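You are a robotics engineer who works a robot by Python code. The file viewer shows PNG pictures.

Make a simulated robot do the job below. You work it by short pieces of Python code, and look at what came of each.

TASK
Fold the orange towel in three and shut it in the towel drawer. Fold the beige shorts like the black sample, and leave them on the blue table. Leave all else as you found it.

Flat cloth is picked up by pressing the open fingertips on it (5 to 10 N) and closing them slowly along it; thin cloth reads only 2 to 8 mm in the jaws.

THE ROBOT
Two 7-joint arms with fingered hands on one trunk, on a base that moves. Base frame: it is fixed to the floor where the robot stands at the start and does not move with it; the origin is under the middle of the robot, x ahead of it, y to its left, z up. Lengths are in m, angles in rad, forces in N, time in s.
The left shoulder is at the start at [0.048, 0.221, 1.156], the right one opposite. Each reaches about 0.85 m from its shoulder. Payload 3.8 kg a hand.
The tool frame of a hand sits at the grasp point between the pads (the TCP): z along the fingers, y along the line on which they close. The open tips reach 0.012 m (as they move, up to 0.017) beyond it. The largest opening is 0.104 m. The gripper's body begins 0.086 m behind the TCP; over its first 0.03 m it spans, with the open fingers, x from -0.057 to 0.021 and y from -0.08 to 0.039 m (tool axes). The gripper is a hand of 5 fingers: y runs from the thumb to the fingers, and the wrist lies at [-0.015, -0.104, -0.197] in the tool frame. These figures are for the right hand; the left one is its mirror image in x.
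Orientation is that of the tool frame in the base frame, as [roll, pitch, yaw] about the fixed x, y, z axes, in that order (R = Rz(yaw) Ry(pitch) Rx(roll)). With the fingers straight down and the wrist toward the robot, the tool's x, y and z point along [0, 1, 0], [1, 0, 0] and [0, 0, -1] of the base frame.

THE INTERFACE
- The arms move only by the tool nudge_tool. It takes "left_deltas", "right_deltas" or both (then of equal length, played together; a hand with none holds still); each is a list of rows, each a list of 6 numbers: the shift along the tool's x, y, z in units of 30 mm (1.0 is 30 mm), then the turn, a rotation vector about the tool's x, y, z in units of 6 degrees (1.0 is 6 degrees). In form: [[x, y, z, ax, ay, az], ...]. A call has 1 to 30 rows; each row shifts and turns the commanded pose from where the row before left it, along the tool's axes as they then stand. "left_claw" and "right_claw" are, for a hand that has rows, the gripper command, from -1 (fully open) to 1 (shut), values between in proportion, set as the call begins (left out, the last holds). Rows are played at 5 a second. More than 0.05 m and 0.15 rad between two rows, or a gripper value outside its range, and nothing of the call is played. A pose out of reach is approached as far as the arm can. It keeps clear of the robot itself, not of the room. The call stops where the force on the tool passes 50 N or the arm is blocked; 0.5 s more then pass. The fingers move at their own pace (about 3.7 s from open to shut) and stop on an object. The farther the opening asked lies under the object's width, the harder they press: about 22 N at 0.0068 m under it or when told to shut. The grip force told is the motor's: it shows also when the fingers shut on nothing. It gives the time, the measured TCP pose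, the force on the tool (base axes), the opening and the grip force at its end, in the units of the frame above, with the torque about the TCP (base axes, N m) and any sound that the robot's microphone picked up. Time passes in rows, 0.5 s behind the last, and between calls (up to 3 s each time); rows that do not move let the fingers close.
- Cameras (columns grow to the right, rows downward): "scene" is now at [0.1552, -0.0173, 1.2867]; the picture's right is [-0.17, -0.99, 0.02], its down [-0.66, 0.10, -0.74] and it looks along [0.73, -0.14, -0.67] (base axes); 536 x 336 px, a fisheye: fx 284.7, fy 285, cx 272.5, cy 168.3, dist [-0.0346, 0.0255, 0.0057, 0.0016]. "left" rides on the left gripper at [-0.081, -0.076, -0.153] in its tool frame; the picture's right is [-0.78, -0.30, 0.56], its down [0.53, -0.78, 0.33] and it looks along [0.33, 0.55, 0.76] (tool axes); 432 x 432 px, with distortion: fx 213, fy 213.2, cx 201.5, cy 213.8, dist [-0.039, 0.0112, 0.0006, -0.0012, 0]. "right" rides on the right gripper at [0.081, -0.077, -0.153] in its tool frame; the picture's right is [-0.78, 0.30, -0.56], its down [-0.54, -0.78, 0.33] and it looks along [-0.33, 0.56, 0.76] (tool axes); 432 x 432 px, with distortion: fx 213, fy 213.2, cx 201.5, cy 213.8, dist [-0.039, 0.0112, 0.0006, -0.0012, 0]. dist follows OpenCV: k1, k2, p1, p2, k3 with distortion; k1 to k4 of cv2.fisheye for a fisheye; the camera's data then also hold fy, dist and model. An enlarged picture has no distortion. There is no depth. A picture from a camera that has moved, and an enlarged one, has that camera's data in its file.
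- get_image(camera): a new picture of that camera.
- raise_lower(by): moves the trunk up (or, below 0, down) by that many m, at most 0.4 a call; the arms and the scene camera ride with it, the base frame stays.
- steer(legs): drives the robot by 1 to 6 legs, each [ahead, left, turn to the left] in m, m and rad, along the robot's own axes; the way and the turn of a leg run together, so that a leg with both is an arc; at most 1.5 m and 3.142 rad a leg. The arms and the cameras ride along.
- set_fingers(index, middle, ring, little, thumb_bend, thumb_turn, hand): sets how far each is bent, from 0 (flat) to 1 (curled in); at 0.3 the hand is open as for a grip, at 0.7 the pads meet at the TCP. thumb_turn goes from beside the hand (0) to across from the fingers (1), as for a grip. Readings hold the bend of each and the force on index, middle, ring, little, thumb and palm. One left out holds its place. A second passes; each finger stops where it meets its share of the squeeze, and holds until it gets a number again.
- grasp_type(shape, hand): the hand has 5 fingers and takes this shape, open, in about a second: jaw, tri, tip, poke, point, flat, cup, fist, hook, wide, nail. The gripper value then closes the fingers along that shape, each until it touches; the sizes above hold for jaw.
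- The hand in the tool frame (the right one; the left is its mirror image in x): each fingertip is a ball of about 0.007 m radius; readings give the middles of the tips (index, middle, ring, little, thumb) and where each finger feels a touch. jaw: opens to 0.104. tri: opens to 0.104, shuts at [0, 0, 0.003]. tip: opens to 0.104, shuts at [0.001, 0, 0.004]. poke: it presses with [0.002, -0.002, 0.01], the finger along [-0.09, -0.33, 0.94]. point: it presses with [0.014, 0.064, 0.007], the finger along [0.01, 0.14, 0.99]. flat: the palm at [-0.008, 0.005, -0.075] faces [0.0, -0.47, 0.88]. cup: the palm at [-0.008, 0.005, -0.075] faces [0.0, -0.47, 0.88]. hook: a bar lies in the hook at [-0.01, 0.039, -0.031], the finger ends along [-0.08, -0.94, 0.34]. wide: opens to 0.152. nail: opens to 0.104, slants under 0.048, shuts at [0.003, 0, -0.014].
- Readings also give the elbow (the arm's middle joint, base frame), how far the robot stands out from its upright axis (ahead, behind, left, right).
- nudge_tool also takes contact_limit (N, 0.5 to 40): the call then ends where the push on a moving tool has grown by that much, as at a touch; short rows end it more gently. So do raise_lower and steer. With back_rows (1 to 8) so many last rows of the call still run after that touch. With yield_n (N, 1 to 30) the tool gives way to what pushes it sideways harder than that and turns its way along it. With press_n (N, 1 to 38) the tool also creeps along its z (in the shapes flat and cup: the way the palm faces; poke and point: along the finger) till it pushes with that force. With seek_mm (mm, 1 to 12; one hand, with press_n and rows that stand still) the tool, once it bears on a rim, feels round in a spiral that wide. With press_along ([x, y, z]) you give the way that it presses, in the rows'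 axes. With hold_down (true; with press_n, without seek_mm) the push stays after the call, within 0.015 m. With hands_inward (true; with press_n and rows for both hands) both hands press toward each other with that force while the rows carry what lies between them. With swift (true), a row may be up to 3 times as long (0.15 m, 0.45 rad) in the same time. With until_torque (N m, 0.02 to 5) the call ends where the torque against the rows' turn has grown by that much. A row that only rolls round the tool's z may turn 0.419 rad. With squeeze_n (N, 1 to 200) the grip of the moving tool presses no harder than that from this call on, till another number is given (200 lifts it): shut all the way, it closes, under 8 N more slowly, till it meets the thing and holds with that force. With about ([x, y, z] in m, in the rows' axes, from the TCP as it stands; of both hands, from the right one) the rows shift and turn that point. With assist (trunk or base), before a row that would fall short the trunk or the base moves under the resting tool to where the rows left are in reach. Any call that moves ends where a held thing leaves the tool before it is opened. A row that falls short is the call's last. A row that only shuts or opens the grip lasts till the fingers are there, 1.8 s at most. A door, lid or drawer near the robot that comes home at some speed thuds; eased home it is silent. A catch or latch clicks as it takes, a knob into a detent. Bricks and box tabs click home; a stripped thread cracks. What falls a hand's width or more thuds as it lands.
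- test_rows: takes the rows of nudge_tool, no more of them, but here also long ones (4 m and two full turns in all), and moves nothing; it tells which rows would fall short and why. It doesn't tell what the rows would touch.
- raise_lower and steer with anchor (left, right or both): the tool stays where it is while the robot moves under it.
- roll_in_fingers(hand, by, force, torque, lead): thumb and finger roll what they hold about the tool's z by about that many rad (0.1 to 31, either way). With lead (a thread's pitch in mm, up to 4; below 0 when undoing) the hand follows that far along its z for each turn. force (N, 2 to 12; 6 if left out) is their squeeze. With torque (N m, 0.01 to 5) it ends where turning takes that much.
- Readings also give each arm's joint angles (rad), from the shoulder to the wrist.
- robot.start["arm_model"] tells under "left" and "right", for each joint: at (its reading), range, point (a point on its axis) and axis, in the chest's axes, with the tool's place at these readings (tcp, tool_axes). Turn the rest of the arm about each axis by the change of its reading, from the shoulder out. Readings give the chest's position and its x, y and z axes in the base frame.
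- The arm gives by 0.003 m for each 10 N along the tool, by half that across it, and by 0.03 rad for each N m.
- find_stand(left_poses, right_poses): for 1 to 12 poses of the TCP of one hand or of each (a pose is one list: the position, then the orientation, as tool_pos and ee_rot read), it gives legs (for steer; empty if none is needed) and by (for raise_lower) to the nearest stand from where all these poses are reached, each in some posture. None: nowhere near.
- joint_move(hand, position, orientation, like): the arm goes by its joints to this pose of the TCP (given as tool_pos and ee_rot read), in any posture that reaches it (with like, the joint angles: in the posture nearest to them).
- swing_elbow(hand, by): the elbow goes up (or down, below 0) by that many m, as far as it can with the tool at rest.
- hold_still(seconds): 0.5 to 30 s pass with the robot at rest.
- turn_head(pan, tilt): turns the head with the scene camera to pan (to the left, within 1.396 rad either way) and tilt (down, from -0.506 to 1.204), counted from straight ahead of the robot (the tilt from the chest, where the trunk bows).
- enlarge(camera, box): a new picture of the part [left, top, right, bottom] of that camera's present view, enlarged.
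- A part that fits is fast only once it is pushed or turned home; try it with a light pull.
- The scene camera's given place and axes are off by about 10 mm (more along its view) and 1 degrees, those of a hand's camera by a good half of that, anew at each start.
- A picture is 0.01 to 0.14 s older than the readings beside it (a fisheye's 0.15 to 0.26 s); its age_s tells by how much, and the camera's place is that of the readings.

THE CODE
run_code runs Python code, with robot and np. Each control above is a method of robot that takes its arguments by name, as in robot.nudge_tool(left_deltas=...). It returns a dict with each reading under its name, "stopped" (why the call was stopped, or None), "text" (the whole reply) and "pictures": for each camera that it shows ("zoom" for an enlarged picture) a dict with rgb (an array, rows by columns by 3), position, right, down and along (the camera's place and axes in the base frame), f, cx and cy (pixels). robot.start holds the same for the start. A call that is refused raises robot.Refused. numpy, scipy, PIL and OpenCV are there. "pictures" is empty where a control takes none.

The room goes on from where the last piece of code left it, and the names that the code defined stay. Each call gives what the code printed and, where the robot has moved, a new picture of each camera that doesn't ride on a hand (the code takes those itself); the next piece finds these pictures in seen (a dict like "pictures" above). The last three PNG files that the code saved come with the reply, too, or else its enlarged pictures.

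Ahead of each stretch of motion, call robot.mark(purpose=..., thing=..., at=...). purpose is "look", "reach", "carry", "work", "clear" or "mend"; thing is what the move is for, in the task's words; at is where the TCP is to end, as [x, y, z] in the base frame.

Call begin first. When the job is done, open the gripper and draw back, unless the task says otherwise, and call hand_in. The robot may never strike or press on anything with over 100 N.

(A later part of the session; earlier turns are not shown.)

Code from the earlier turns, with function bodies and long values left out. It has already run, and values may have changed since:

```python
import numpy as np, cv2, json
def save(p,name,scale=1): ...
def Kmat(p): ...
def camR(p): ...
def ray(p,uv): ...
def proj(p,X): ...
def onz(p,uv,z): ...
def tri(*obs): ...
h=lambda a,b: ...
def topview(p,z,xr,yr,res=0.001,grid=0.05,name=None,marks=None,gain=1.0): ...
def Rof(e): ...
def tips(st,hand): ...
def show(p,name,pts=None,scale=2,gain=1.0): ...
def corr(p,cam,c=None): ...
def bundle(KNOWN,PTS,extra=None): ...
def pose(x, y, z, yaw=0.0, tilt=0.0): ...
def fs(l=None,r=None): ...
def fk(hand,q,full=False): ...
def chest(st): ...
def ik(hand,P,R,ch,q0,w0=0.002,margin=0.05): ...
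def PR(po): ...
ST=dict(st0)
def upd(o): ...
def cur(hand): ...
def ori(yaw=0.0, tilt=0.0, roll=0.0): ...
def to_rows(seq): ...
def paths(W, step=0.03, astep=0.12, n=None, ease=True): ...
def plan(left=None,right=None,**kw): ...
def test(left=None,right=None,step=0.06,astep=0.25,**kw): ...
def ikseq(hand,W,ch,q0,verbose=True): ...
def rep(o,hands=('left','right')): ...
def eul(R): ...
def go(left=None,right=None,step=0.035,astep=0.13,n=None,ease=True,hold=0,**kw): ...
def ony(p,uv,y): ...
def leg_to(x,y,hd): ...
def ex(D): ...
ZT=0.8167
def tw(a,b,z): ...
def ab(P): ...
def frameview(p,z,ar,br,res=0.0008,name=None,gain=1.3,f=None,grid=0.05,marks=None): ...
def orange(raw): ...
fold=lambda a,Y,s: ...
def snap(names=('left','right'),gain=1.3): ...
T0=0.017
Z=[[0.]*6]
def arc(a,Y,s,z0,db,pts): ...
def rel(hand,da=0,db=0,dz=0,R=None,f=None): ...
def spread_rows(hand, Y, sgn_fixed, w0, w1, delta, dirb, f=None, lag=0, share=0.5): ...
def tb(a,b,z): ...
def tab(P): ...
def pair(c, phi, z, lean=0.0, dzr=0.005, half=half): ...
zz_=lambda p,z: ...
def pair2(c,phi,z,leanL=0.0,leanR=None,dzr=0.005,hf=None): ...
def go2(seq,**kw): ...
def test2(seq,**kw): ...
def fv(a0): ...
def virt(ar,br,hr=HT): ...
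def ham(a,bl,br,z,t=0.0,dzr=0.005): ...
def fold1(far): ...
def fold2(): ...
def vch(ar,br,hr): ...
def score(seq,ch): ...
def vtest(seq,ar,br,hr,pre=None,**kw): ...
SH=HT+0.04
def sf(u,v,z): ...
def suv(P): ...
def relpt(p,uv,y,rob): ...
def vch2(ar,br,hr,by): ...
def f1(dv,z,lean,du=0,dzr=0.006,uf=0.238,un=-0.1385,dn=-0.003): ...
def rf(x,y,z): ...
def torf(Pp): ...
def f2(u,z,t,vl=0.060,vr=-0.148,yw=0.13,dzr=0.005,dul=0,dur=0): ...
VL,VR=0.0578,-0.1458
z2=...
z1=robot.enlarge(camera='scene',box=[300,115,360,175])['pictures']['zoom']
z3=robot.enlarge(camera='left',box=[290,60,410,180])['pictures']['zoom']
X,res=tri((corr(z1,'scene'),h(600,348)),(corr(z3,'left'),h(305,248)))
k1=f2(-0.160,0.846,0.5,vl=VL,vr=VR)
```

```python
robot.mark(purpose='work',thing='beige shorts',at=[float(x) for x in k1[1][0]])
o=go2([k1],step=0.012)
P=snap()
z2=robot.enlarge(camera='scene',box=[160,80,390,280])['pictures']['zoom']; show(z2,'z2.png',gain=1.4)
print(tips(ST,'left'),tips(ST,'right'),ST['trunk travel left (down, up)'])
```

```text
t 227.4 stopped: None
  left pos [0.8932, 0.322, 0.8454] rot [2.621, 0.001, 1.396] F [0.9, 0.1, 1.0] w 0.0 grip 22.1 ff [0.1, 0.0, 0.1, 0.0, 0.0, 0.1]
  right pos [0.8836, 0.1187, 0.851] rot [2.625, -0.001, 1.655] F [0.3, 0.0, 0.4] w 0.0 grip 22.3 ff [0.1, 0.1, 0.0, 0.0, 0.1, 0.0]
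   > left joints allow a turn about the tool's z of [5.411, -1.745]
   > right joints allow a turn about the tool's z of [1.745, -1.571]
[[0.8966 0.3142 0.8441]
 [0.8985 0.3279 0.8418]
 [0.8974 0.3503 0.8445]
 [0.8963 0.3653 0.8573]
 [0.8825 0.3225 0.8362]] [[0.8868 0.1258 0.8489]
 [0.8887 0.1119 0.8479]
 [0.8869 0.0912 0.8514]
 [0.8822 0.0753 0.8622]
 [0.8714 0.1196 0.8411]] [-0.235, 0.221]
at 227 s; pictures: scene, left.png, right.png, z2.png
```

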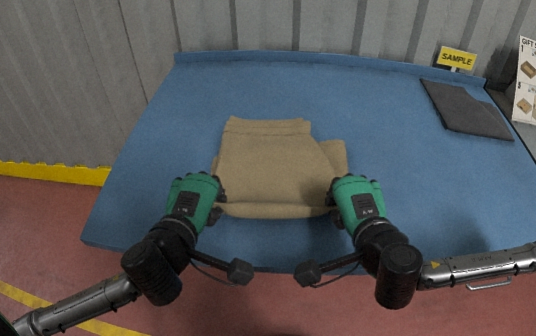

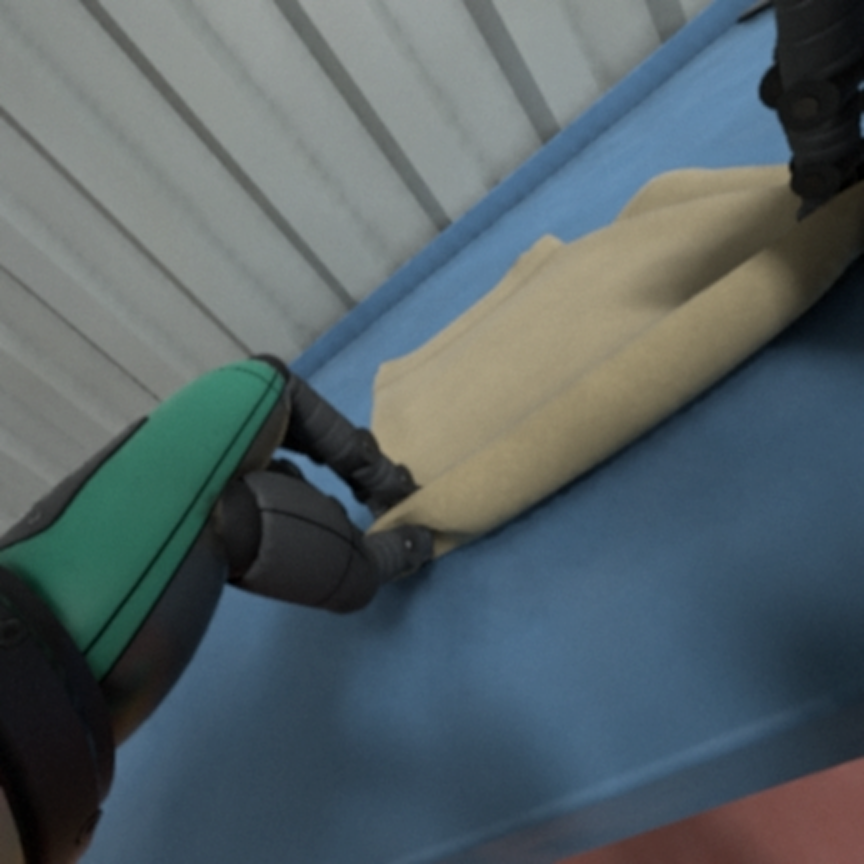

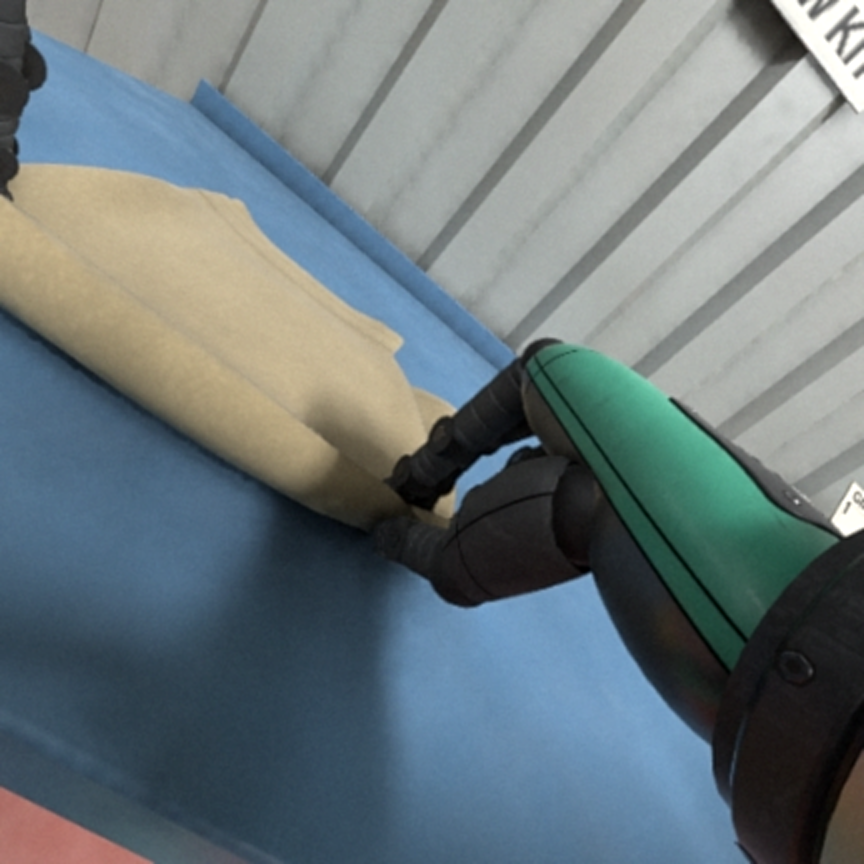

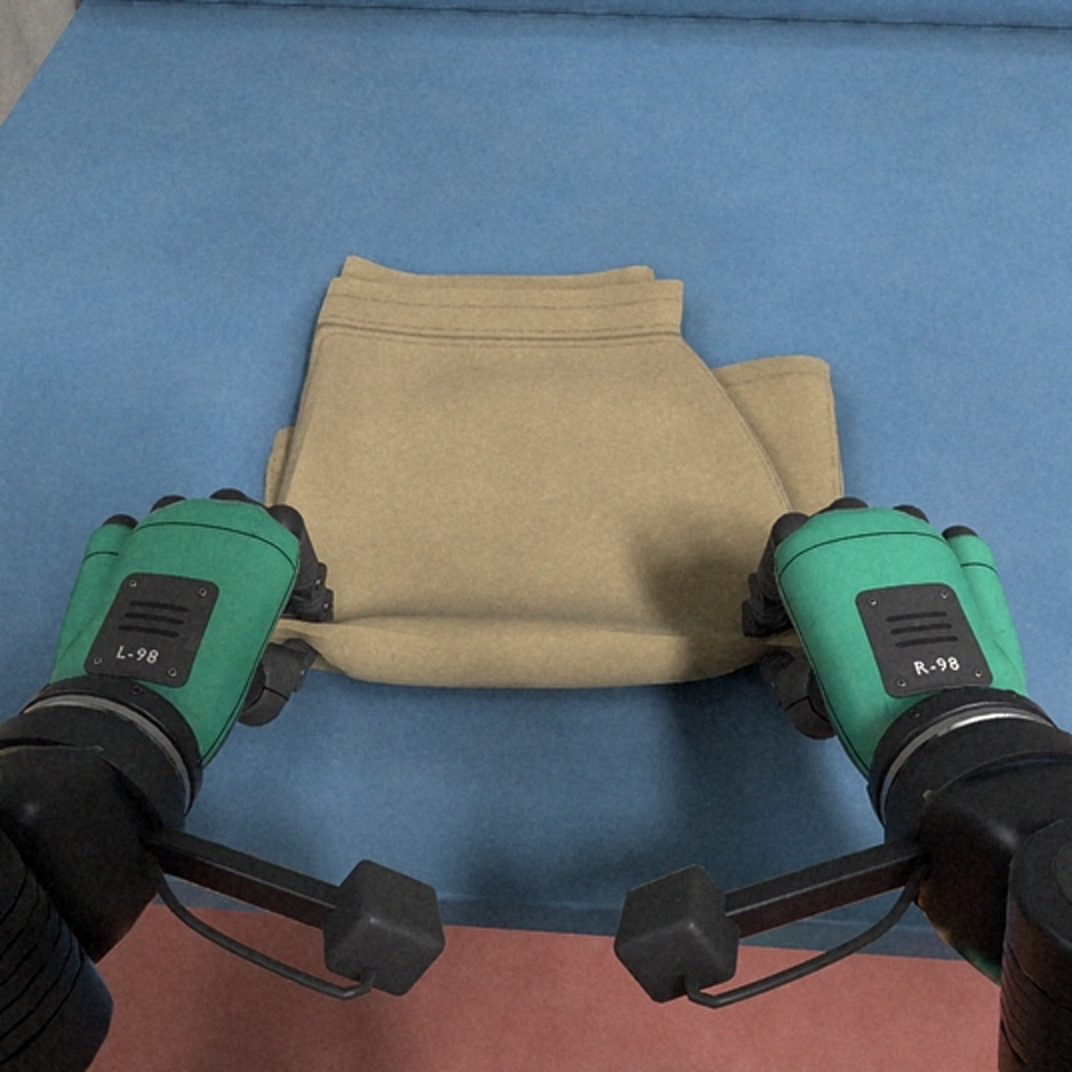

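```python
k2=f2(-0.164,0.857,0.36,vl=VL,vr=VR)
t_=test2([k2],step=0.01); print(t_)
if t_.startswith('every row'):
    cl=1-2*0.05/0.104
    rows=plan([k2[0]],[k2[1]],n=7,ease=True)
    for k in rows: rows[k]=[[0.]*6]*2+rows[k]
    robot.mark(purpose='clear',thing='beige shorts',at=[float(x) for x in k2[1][0]])
    o=rep(robot.nudge_tool(**rows,left_claw=cl,right_claw=cl))
    P=snap()
    z2=robot.enlarge(camera='scene',box=[160,80,390,280])['pictures']['zoom']; show(z2,'z2.png',gain=1.4)
    print(tips(ST,'left'),tips(ST,'right'))
```

```text
every row is in reach
t 230.5 stopped: None
  left pos [0.8885, 0.3228, 0.8572] rot [2.763, 0.0, 1.395] F [0.1, 0.2, 0.1] w 0.0504 grip 0.0 ff [0.0, 0.0, 0.0, 0.0, 0.1, 0.1]
  right pos [0.8795, 0.1193, 0.8614] rot [2.763, -0.003, 1.654] F [0.2, -0.4, 0.1] w 0.0493 grip 0.1 ff [0.1, 0.0, 0.1, 0.0, 0.0, 0.0]
   > left joints allow a turn about the tool's z of [5.236, -1.571]
   > right joints allow a turn about the tool's z of [0.873, -1.222]
[[0.9178 0.311  0.8653]
 [0.9213 0.328  0.8655]
 [0.9239 0.3448 0.8691]
 [0.9225 0.3598 0.881 ]
 [0.8578 0.3276 0.8426]] [[0.9102 0.1279 0.8693]
 [0.9121 0.1113 0.8694]
 [0.9129 0.0946 0.8728]
 [0.9106 0.0792 0.8855]
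 [0.851  0.1173 0.8461]]
at 230 s; pictures: scene, left.png, right.png, z2.png
```

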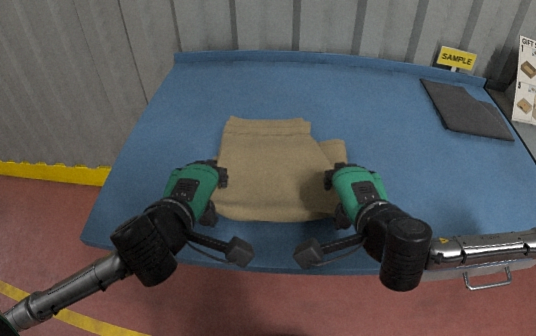

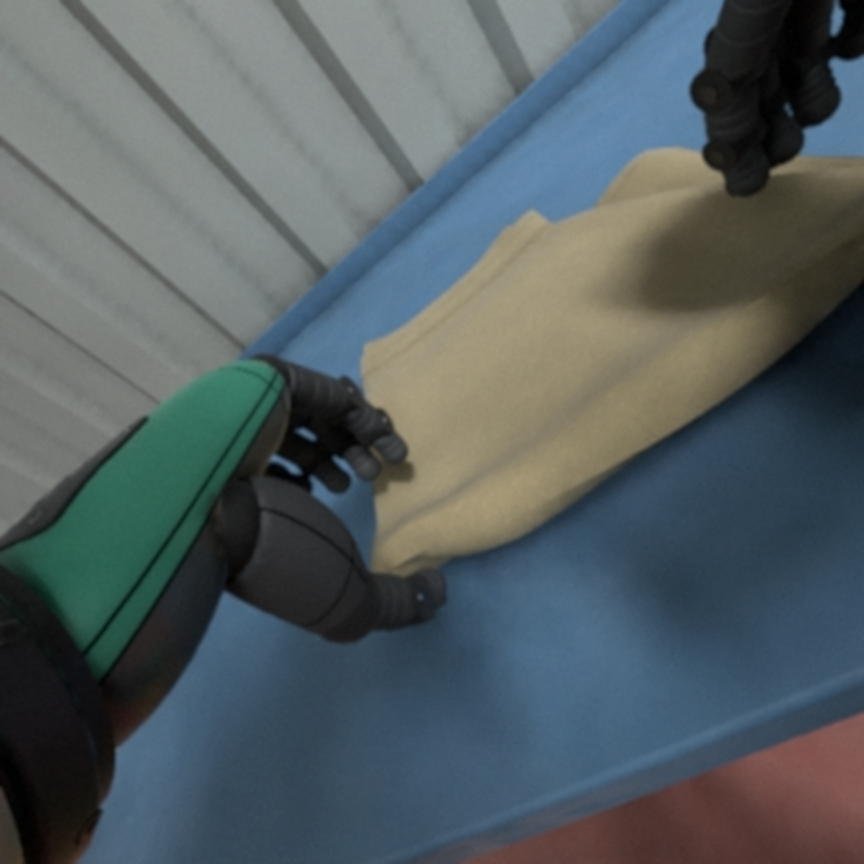

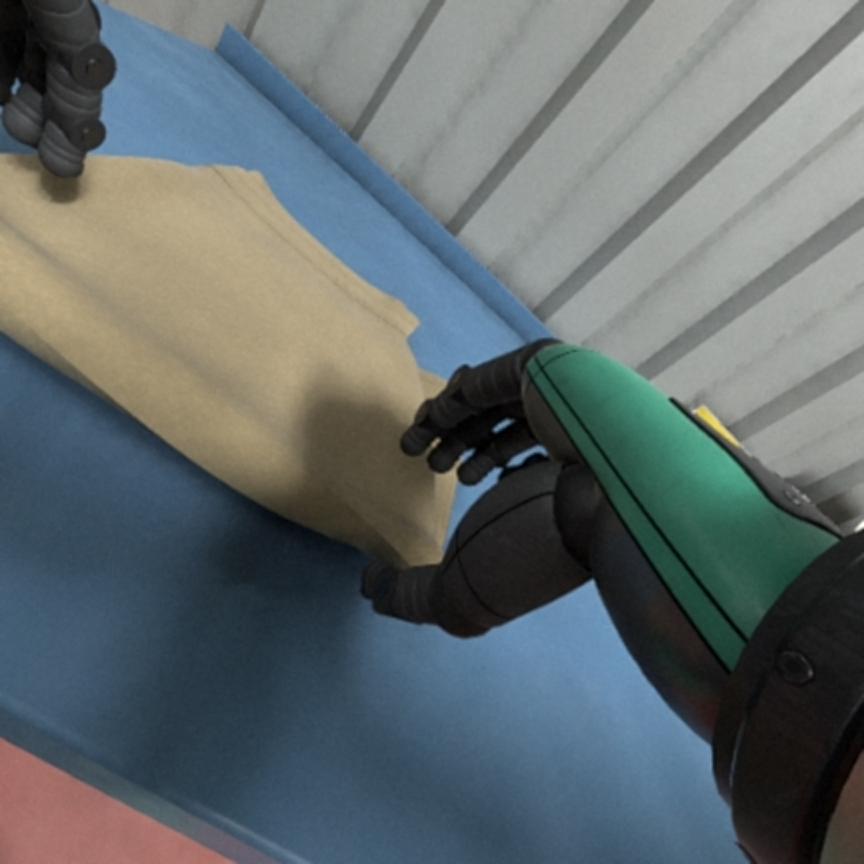

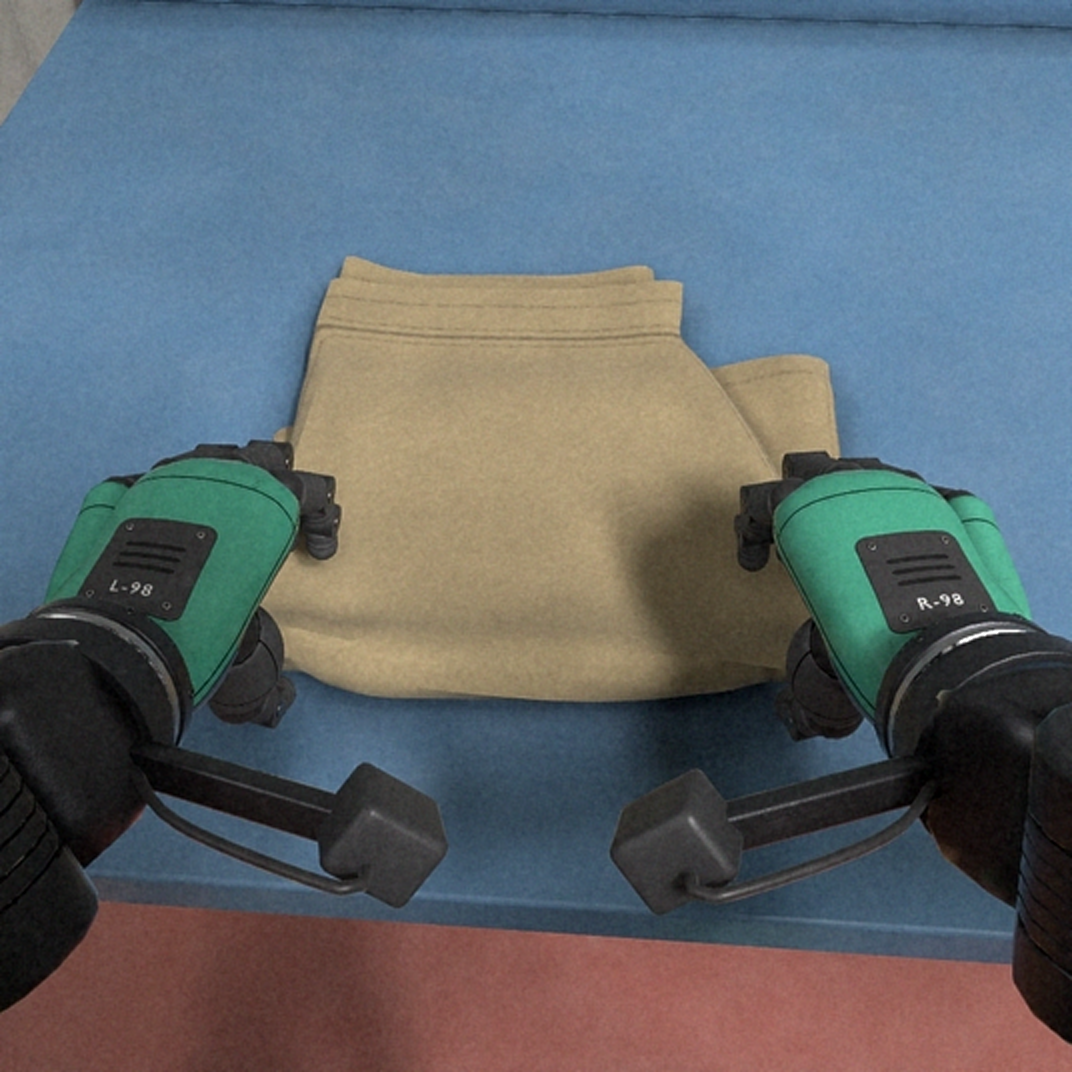

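```python
for a_,b_ in (((-0.155,0.89,0.1,0.035),(-0.11,0.98,0,0.15)),((-0.145,0.89,0.08,0.04),(-0.10,0.98,0,0.15))):
    sq=[f2(u,z,t,vl=VL+dv,vr=VR-dv) for u,z,t,dv in (a_,b_)]
    t_=test2(sq,step=0.02); print(t_)
    if t_.startswith('every row'): break
if t_.startswith('every row'):
    robot.mark(purpose='clear',thing='beige shorts',at=[float(x) for x in sq[-1][1][0]])
    o=go2(sq,step=0.025,left_claw=-1,right_claw=-1)
    P=snap()
    z2=robot.enlarge(camera='scene',box=[180,85,380,255])['pictures']['zoom']; show(z2,'z2.png',gain=1.4)
```

```text
every row is in reach
t 232.8 stopped: None
  left pos [0.9493, 0.4698, 0.9802] rot [3.126, -0.001, 1.397] F [0.2, 0.1, 0.0] w 0.1029 grip 0.1 ff [0.0, 0.0, 0.1, 0.0, 0.0, 0.0]
  right pos [0.9276, -0.0341, 0.9852] rot [3.124, -0.004, 1.663] F [0.2, -0.1, 0.0] w 0.0955 grip 0.1 ff [0.0, 0.1, 0.0, 0.1, 0.1, 0.0]
   > left joints allow a turn about the tool's z of [3.491, -2.269]
   > right joints allow a turn about the tool's z of [2.269, -3.491]
at 235 s; pictures: scene, left.png, right.png, z2.png
```

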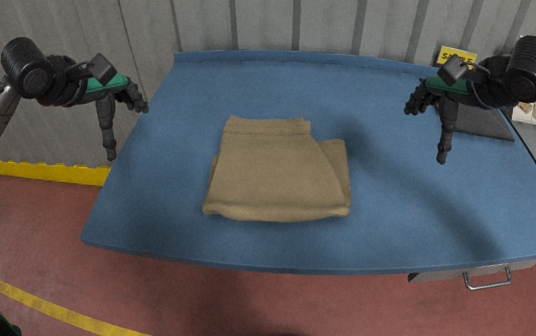

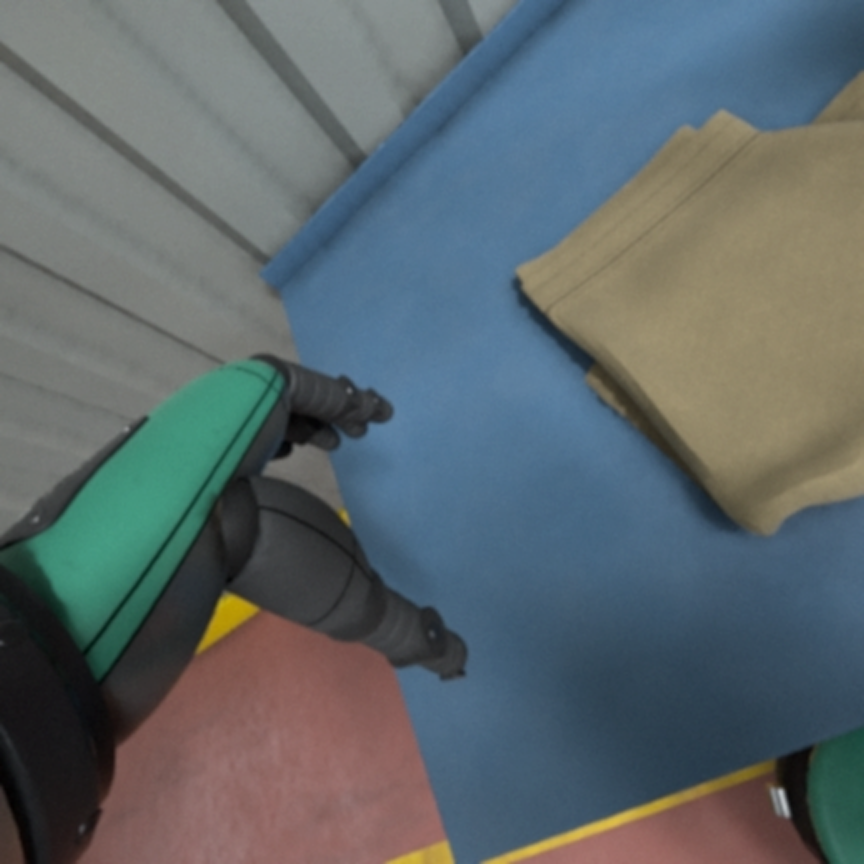

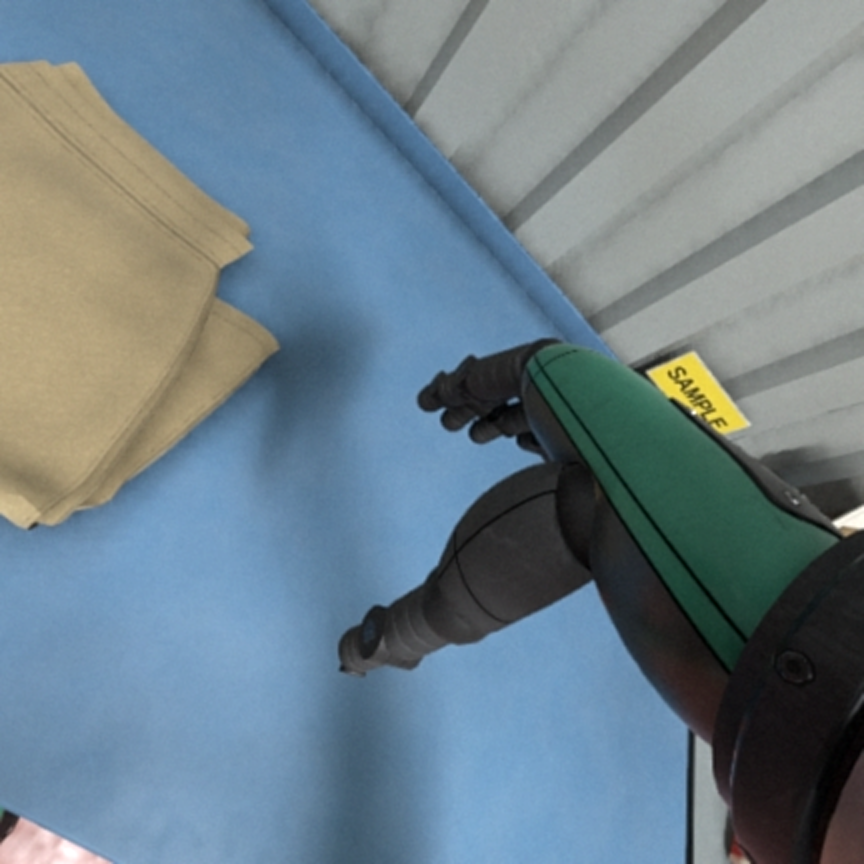

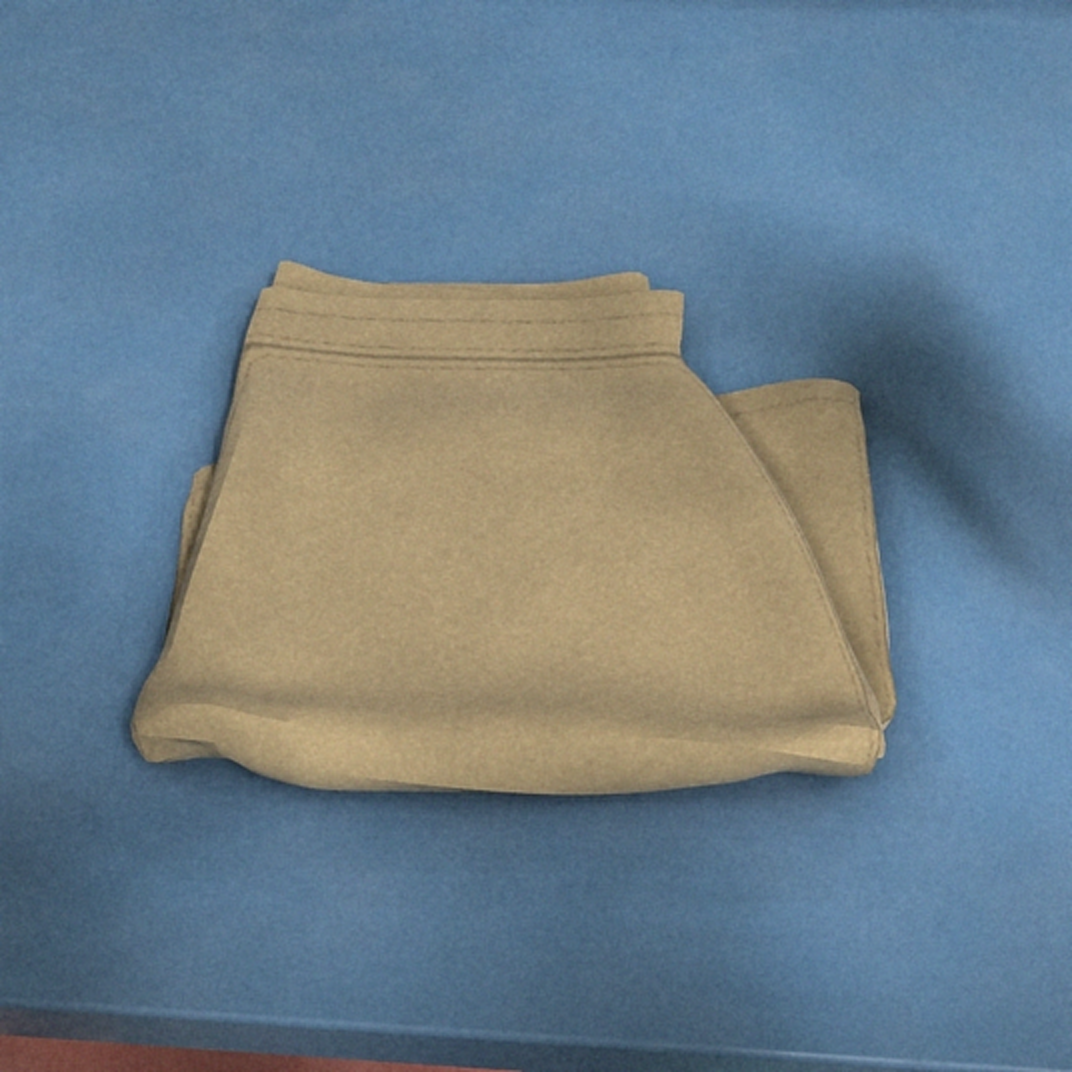

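```python
pl=corr(P['left'],'left'); pr=corr(P['right'],'right'); pz=corr(z2,'scene')
_=frameview(pz,ZT+0.012,(-0.25,0.17),(-0.28,0.20),res=0.0006,name='fs.png',f=sf,gain=1.5)
zr=robot.enlarge(camera='right',box=[0,120,160,280])['pictures']['zoom']; show(zr,'z1.png',gain=1.5)
zl=robot.enlarge(camera='left',box=[250,110,420,280])['pictures']['zoom']; show(zl,'z3.png',gain=1.6)
for nm,a_,pp,b_ in (('leg corner',(859,390),pr,(279,346)),('waist R',(684,292),pr,(254,246)),('fold R',(872,772),pr,(25,528)),('waist L',(282,262),pl,(517,268)),('inner hem',(195,470),pl,(586,375)),('fold L',(150,762),pl,(770,536))):
    X,res=tri((pz,h(*a_)),(pp,h(*b_))); print(nm,res,suv(X),round(X[2]-ZT,4))
```

```text
leg corner [0.0014 0.0014] [ 0.0176 -0.1982] 0.0173
waist R [0.0013 0.0013] [ 0.0794 -0.1252] 0.0205
fold R [0.001 0.001] [-0.1814 -0.1711] 0.0233
waist L [0.0004 0.0004] [0.1009 0.0667] 0.017
inner hem [0.0011 0.0011] [-0.0258  0.0902] 0.0053
fold L [0.0005 0.0005] [-0.1783  0.0819] 0.0147
at 238 s; pictures: fs.png, z1.png, z3.png
```

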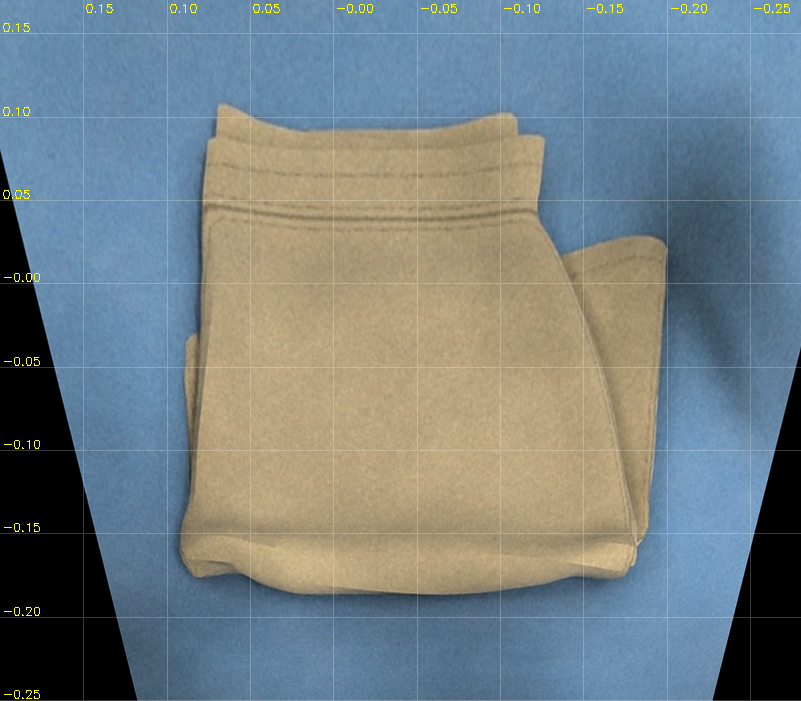

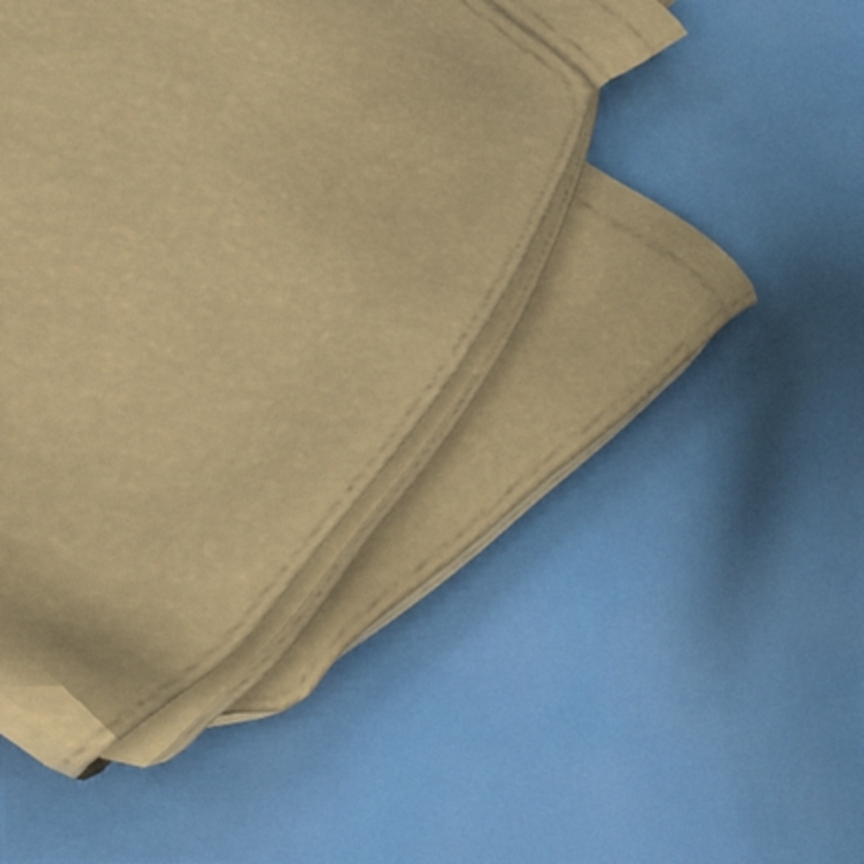

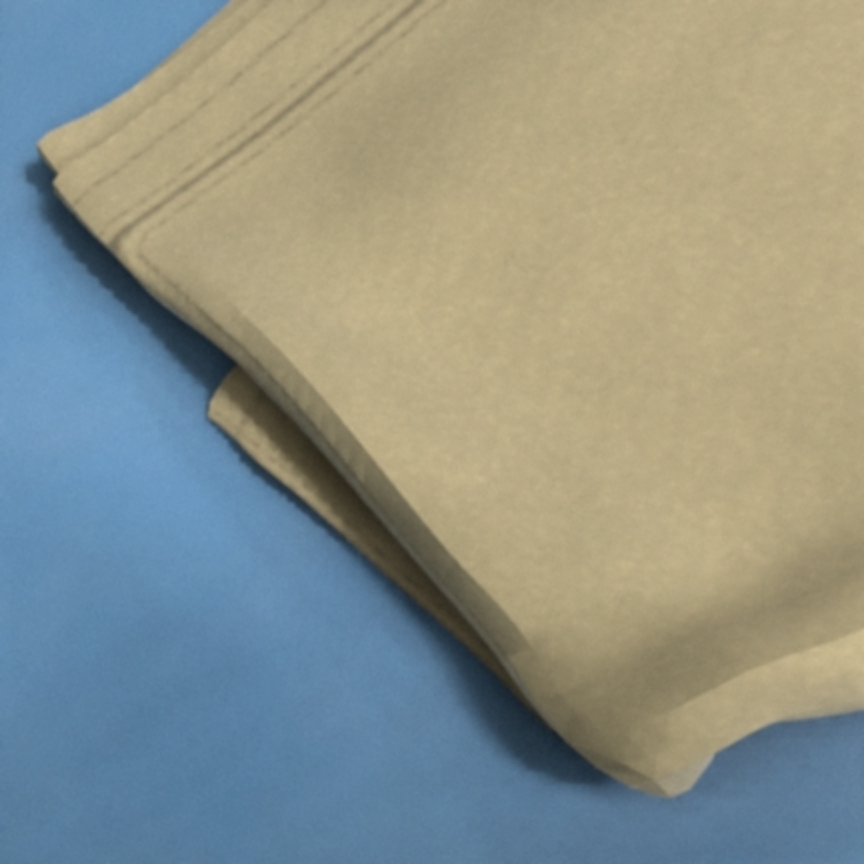

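```python
zl=robot.enlarge(camera='left',box=[280,165,345,230])['pictures']['zoom']; show(zl,'z3.png',gain=1.8)
zs=robot.enlarge(camera='scene',box=[190,140,245,195])['pictures']['zoom']; show(zs,'z2.png',gain=1.8)
zr=robot.enlarge(camera='right',box=[85,140,155,210])['pictures']['zoom']; show(zr,'z1.png',gain=1.6)
```

```text
at 242 s; pictures: z3.png, z2.png, z1.png
```

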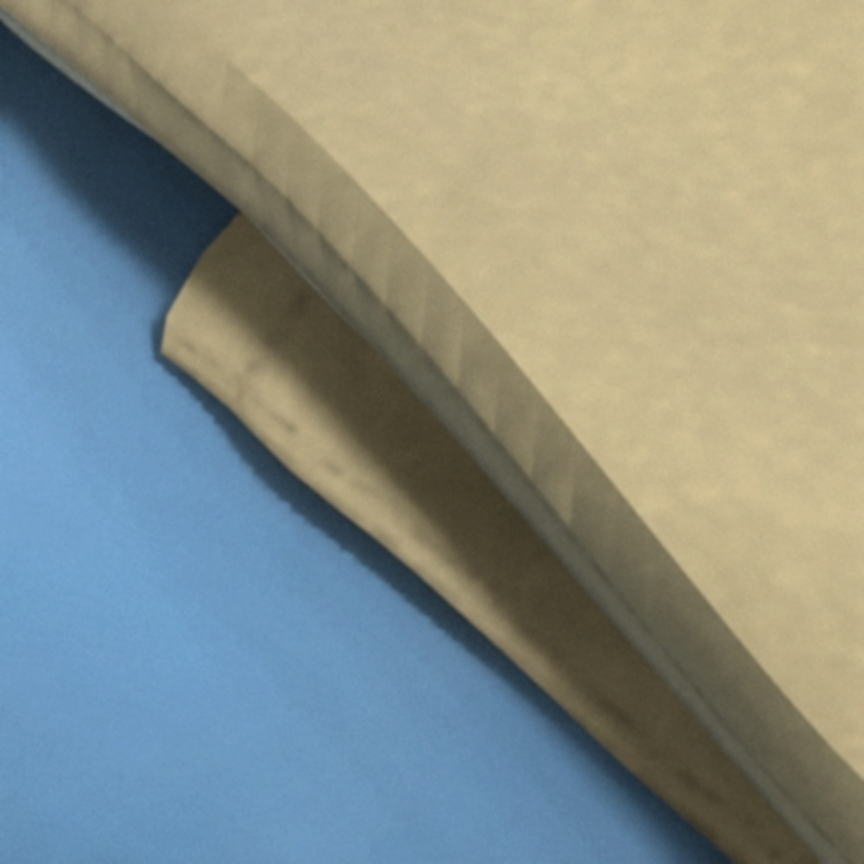

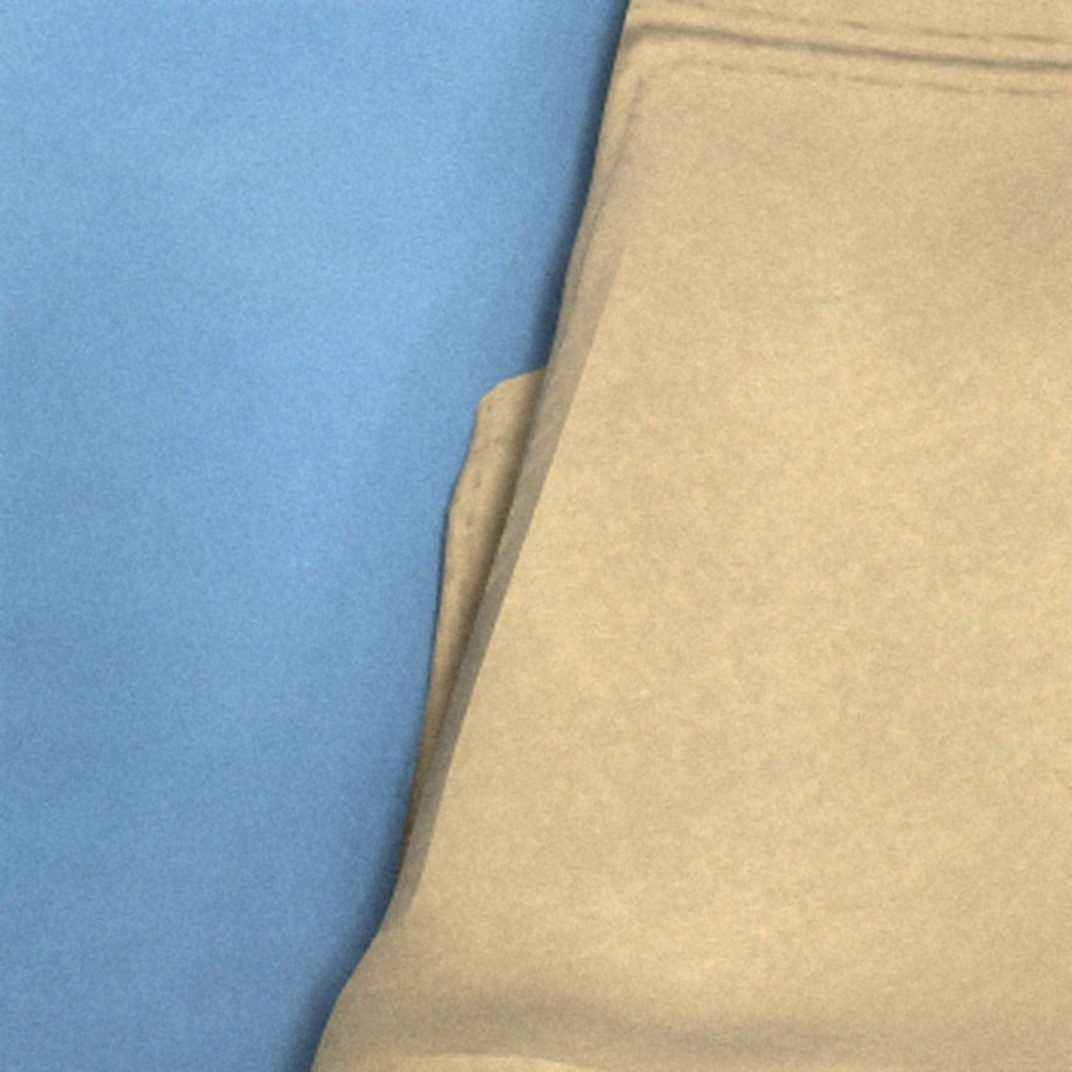

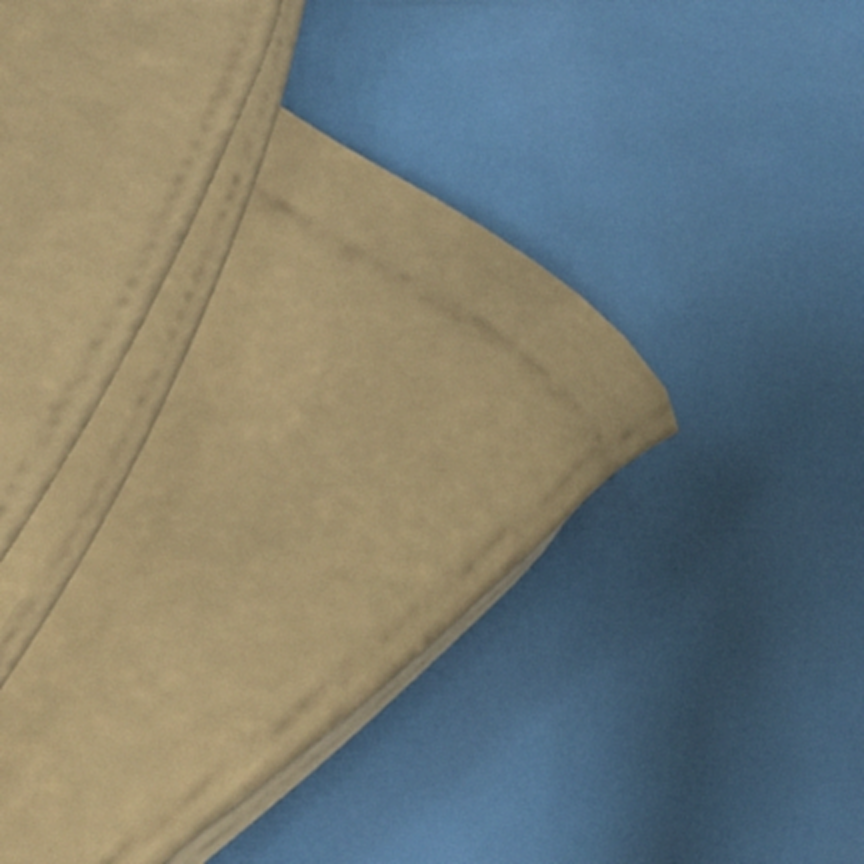

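```python
X,res=tri((pz,h(168,706)),(pl,(379.9,250.1))); print('L crease',res,suv(X),round(X[2]-ZT,4))
X,res=tri((pz,h(880,728)),(pr,(20.7,256.1))); print('R crease',res,suv(X),round(X[2]-ZT,4))
X,res=tri((pz,h(680,355)),(pr,h(220,266))); print('band R',res,suv(X),round(X[2]-ZT,4))
X,res=tri((pz,h(247,346)),(pl,h(548,314))); print('band L',res,suv(X),round(X[2]-ZT,4))
print('table a of fold', tab(sf(-0.185,0.09,0)),tab(sf(-0.185,-0.19,0)))
zd=robot.enlarge(camera='scene',box=[390,200,536,320])['pictures']['zoom']; show(zd,'z1.png',gain=1.5)
zs=robot.enlarge(camera='scene',box=[400,30,536,170])['pictures']['zoom']; show(zs,'z2.png',gain=1.6)
```

```text
L crease [0.0001 0.0001] [-0.1636  0.0751] 0.0289
R crease [0.0004 0.0004] [-0.1722 -0.1732] 0.0362
band R [0.0017 0.0017] [ 0.0415 -0.121 ] 0.0156
band L [0.0015 0.0015] [0.0397 0.0766] 0.0151
table a of fold [0.0885 0.637 ] [0.0997 0.3573]
at 245 s; pictures: z1.png, z2.png
```

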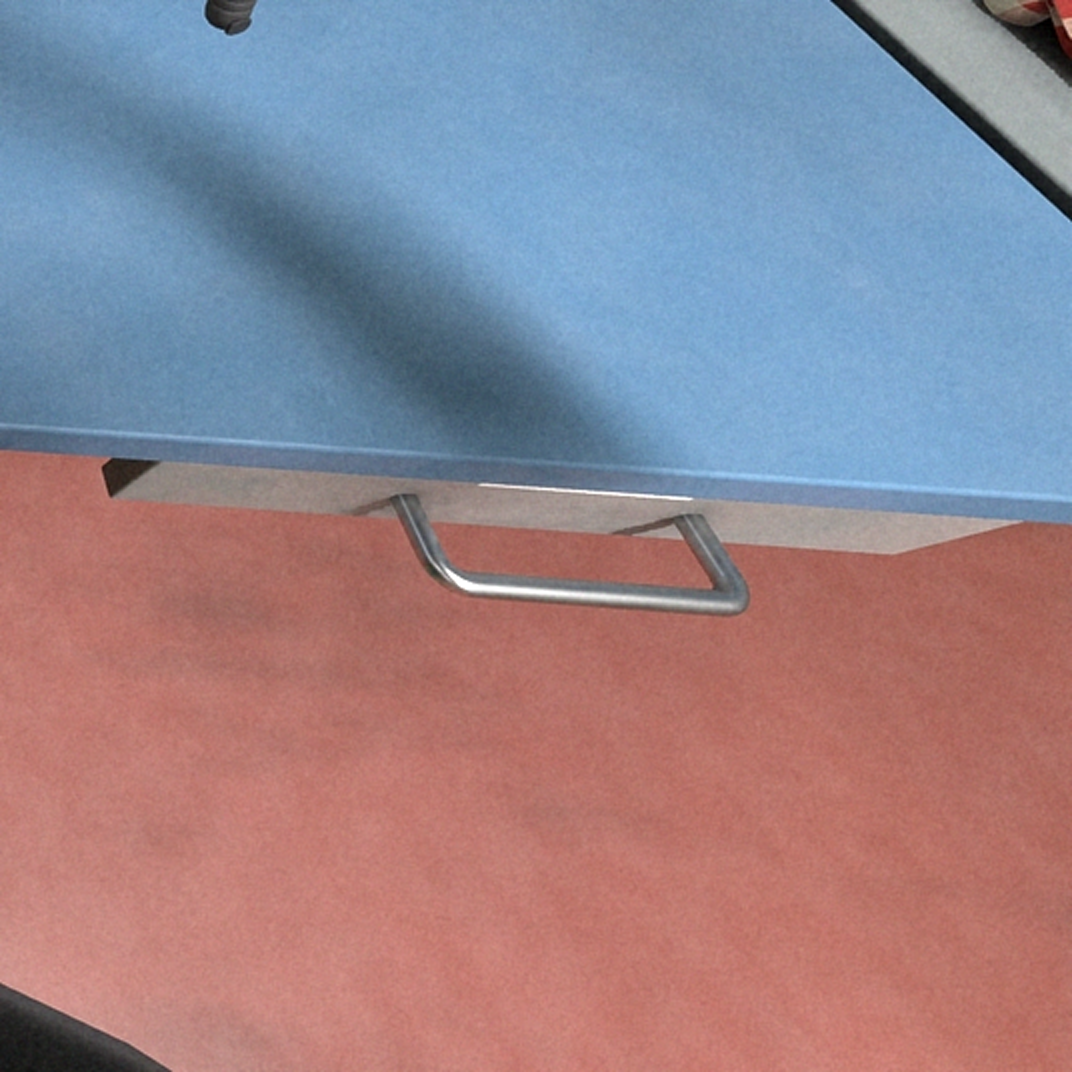

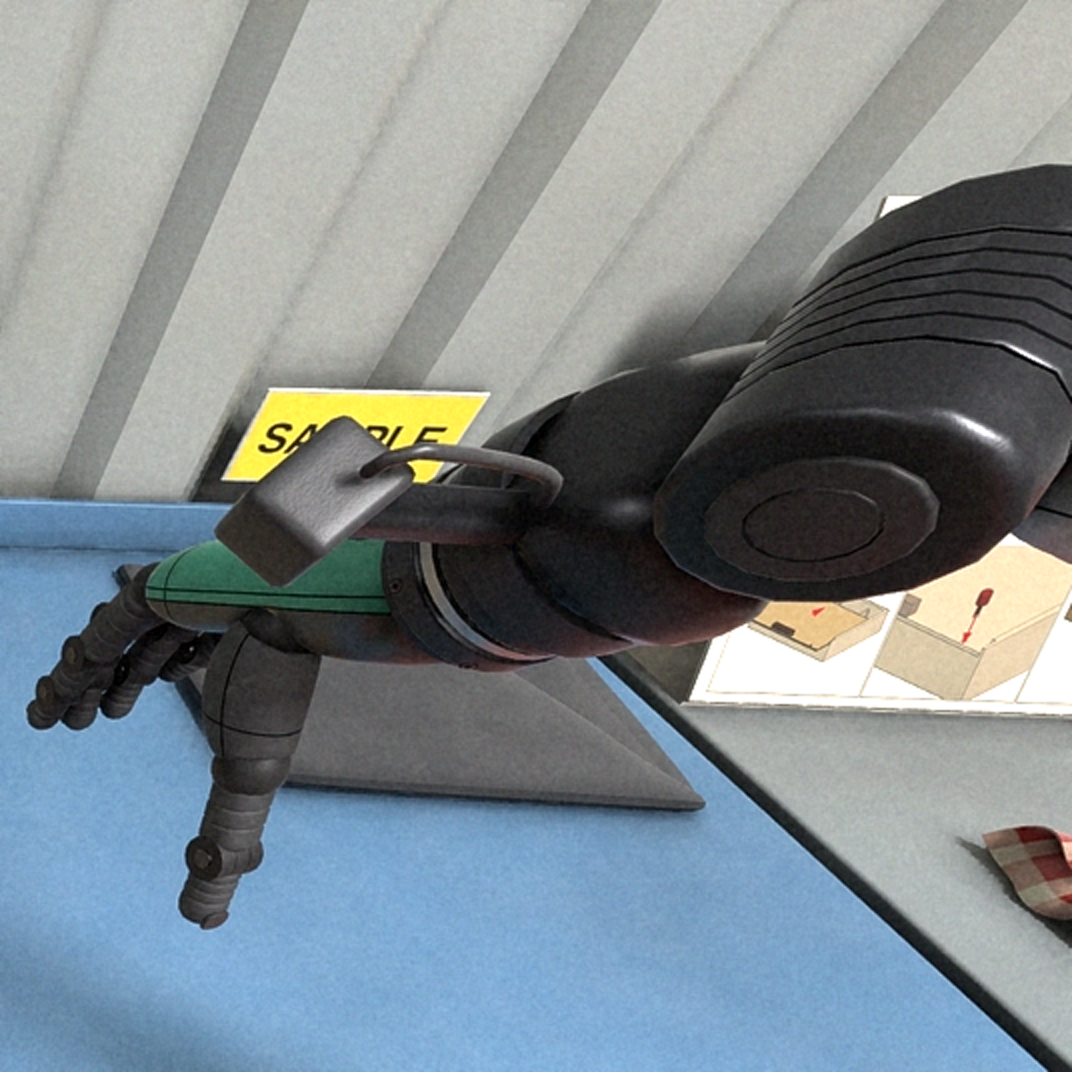

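```python
def pt(z,u=-0.167,vl=0.030,vr=-0.125,yw=np.pi/2,dzr=0.006): return (sf(u,vl,z),ori(SH-yw,T0)),(sf(u,vr,z+dzr),ori(SH+yw,T0))
app=[pt(0.915,u=-0.155,vl=0.075,vr=-0.17,yw=1.25),pt(0.862)]
ret=[pt(0.90,vl=0.04,vr=-0.135),pt(0.99,u=-0.17,vl=0.17,vr=-0.265,yw=1.2)]
print(test2(app+[pt(0.835)]+ret,step=0.03,astep=0.15))
```

```text
every row is in reach
at 247 s; pictures: scene
```

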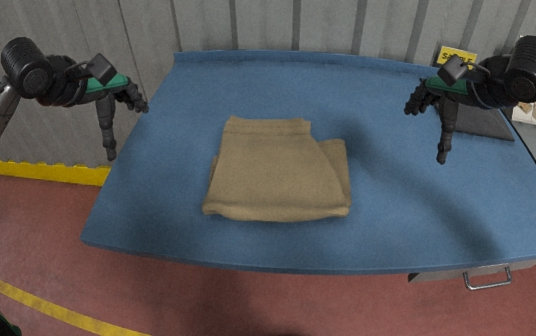

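```python
cl=1-2*0.07/0.104
robot.mark(purpose='reach',thing='beige shorts',at=[float(x) for x in app[-1][1][0]])
o=go2(app,step=0.03,astep=0.14,left_claw=cl,right_claw=cl)
robot.mark(purpose='work',thing='beige shorts',at=[float(x) for x in pt(0.838)[1][0]])
o=rep(robot.nudge_tool(left_deltas=Z*12,right_deltas=Z*12,press_n=6))
P=snap()
z2=robot.enlarge(camera='scene',box=[180,85,380,255])['pictures']['zoom']; show(z2,'z2.png',gain=1.4)
```

```text
t 250.4 stopped: None
  left pos [0.8838, 0.2933, 0.8617] rot [3.124, 0.002, -0.045] F [0.0, 0.2, 0.0] w 0.0699 grip 0.0 ff [0.0, 0.0, 0.0, 0.0, 0.0, 0.0]
  right pos [0.878, 0.1398, 0.8669] rot [3.127, -0.003, 3.096] F [0.0, -0.2, 0.1] w 0.0714 grip 0.0 ff [0.0, 0.1, 0.0, 0.0, 0.0, 0.0]
   > left joints allow a turn about the tool's z of [2.618, -2.443]
   > right joints allow a turn about the tool's z of [2.967, -2.793]
t 253.3 stopped: None
  left pos [0.8841, 0.2931, 0.838] rot [3.124, 0.0, -0.044] F [0.0, 0.3, 4.4] w 0.0697 grip 0.0 ff [0.0, 0.0, 0.1, 0.0, 0.0, 0.0]
  right pos [0.8777, 0.1407, 0.8471] rot [3.122, -0.002, 3.093] F [0.4, -0.4, 3.9] w 0.071 grip 0.2 ff [0.0, 0.0, 0.0, 0.0, 0.0, 0.1]
   > left_mean force [0.07, 0.13, 1.16]
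   > right_mean force [0.27, -0.27, 1.56]
   > left joints allow a turn about the tool's z of [2.618, -2.443]
   > right joints allow a turn about the tool's z of [3.142, -2.793]
at 253 s; pictures: scene, left.png, right.png, z2.png
```

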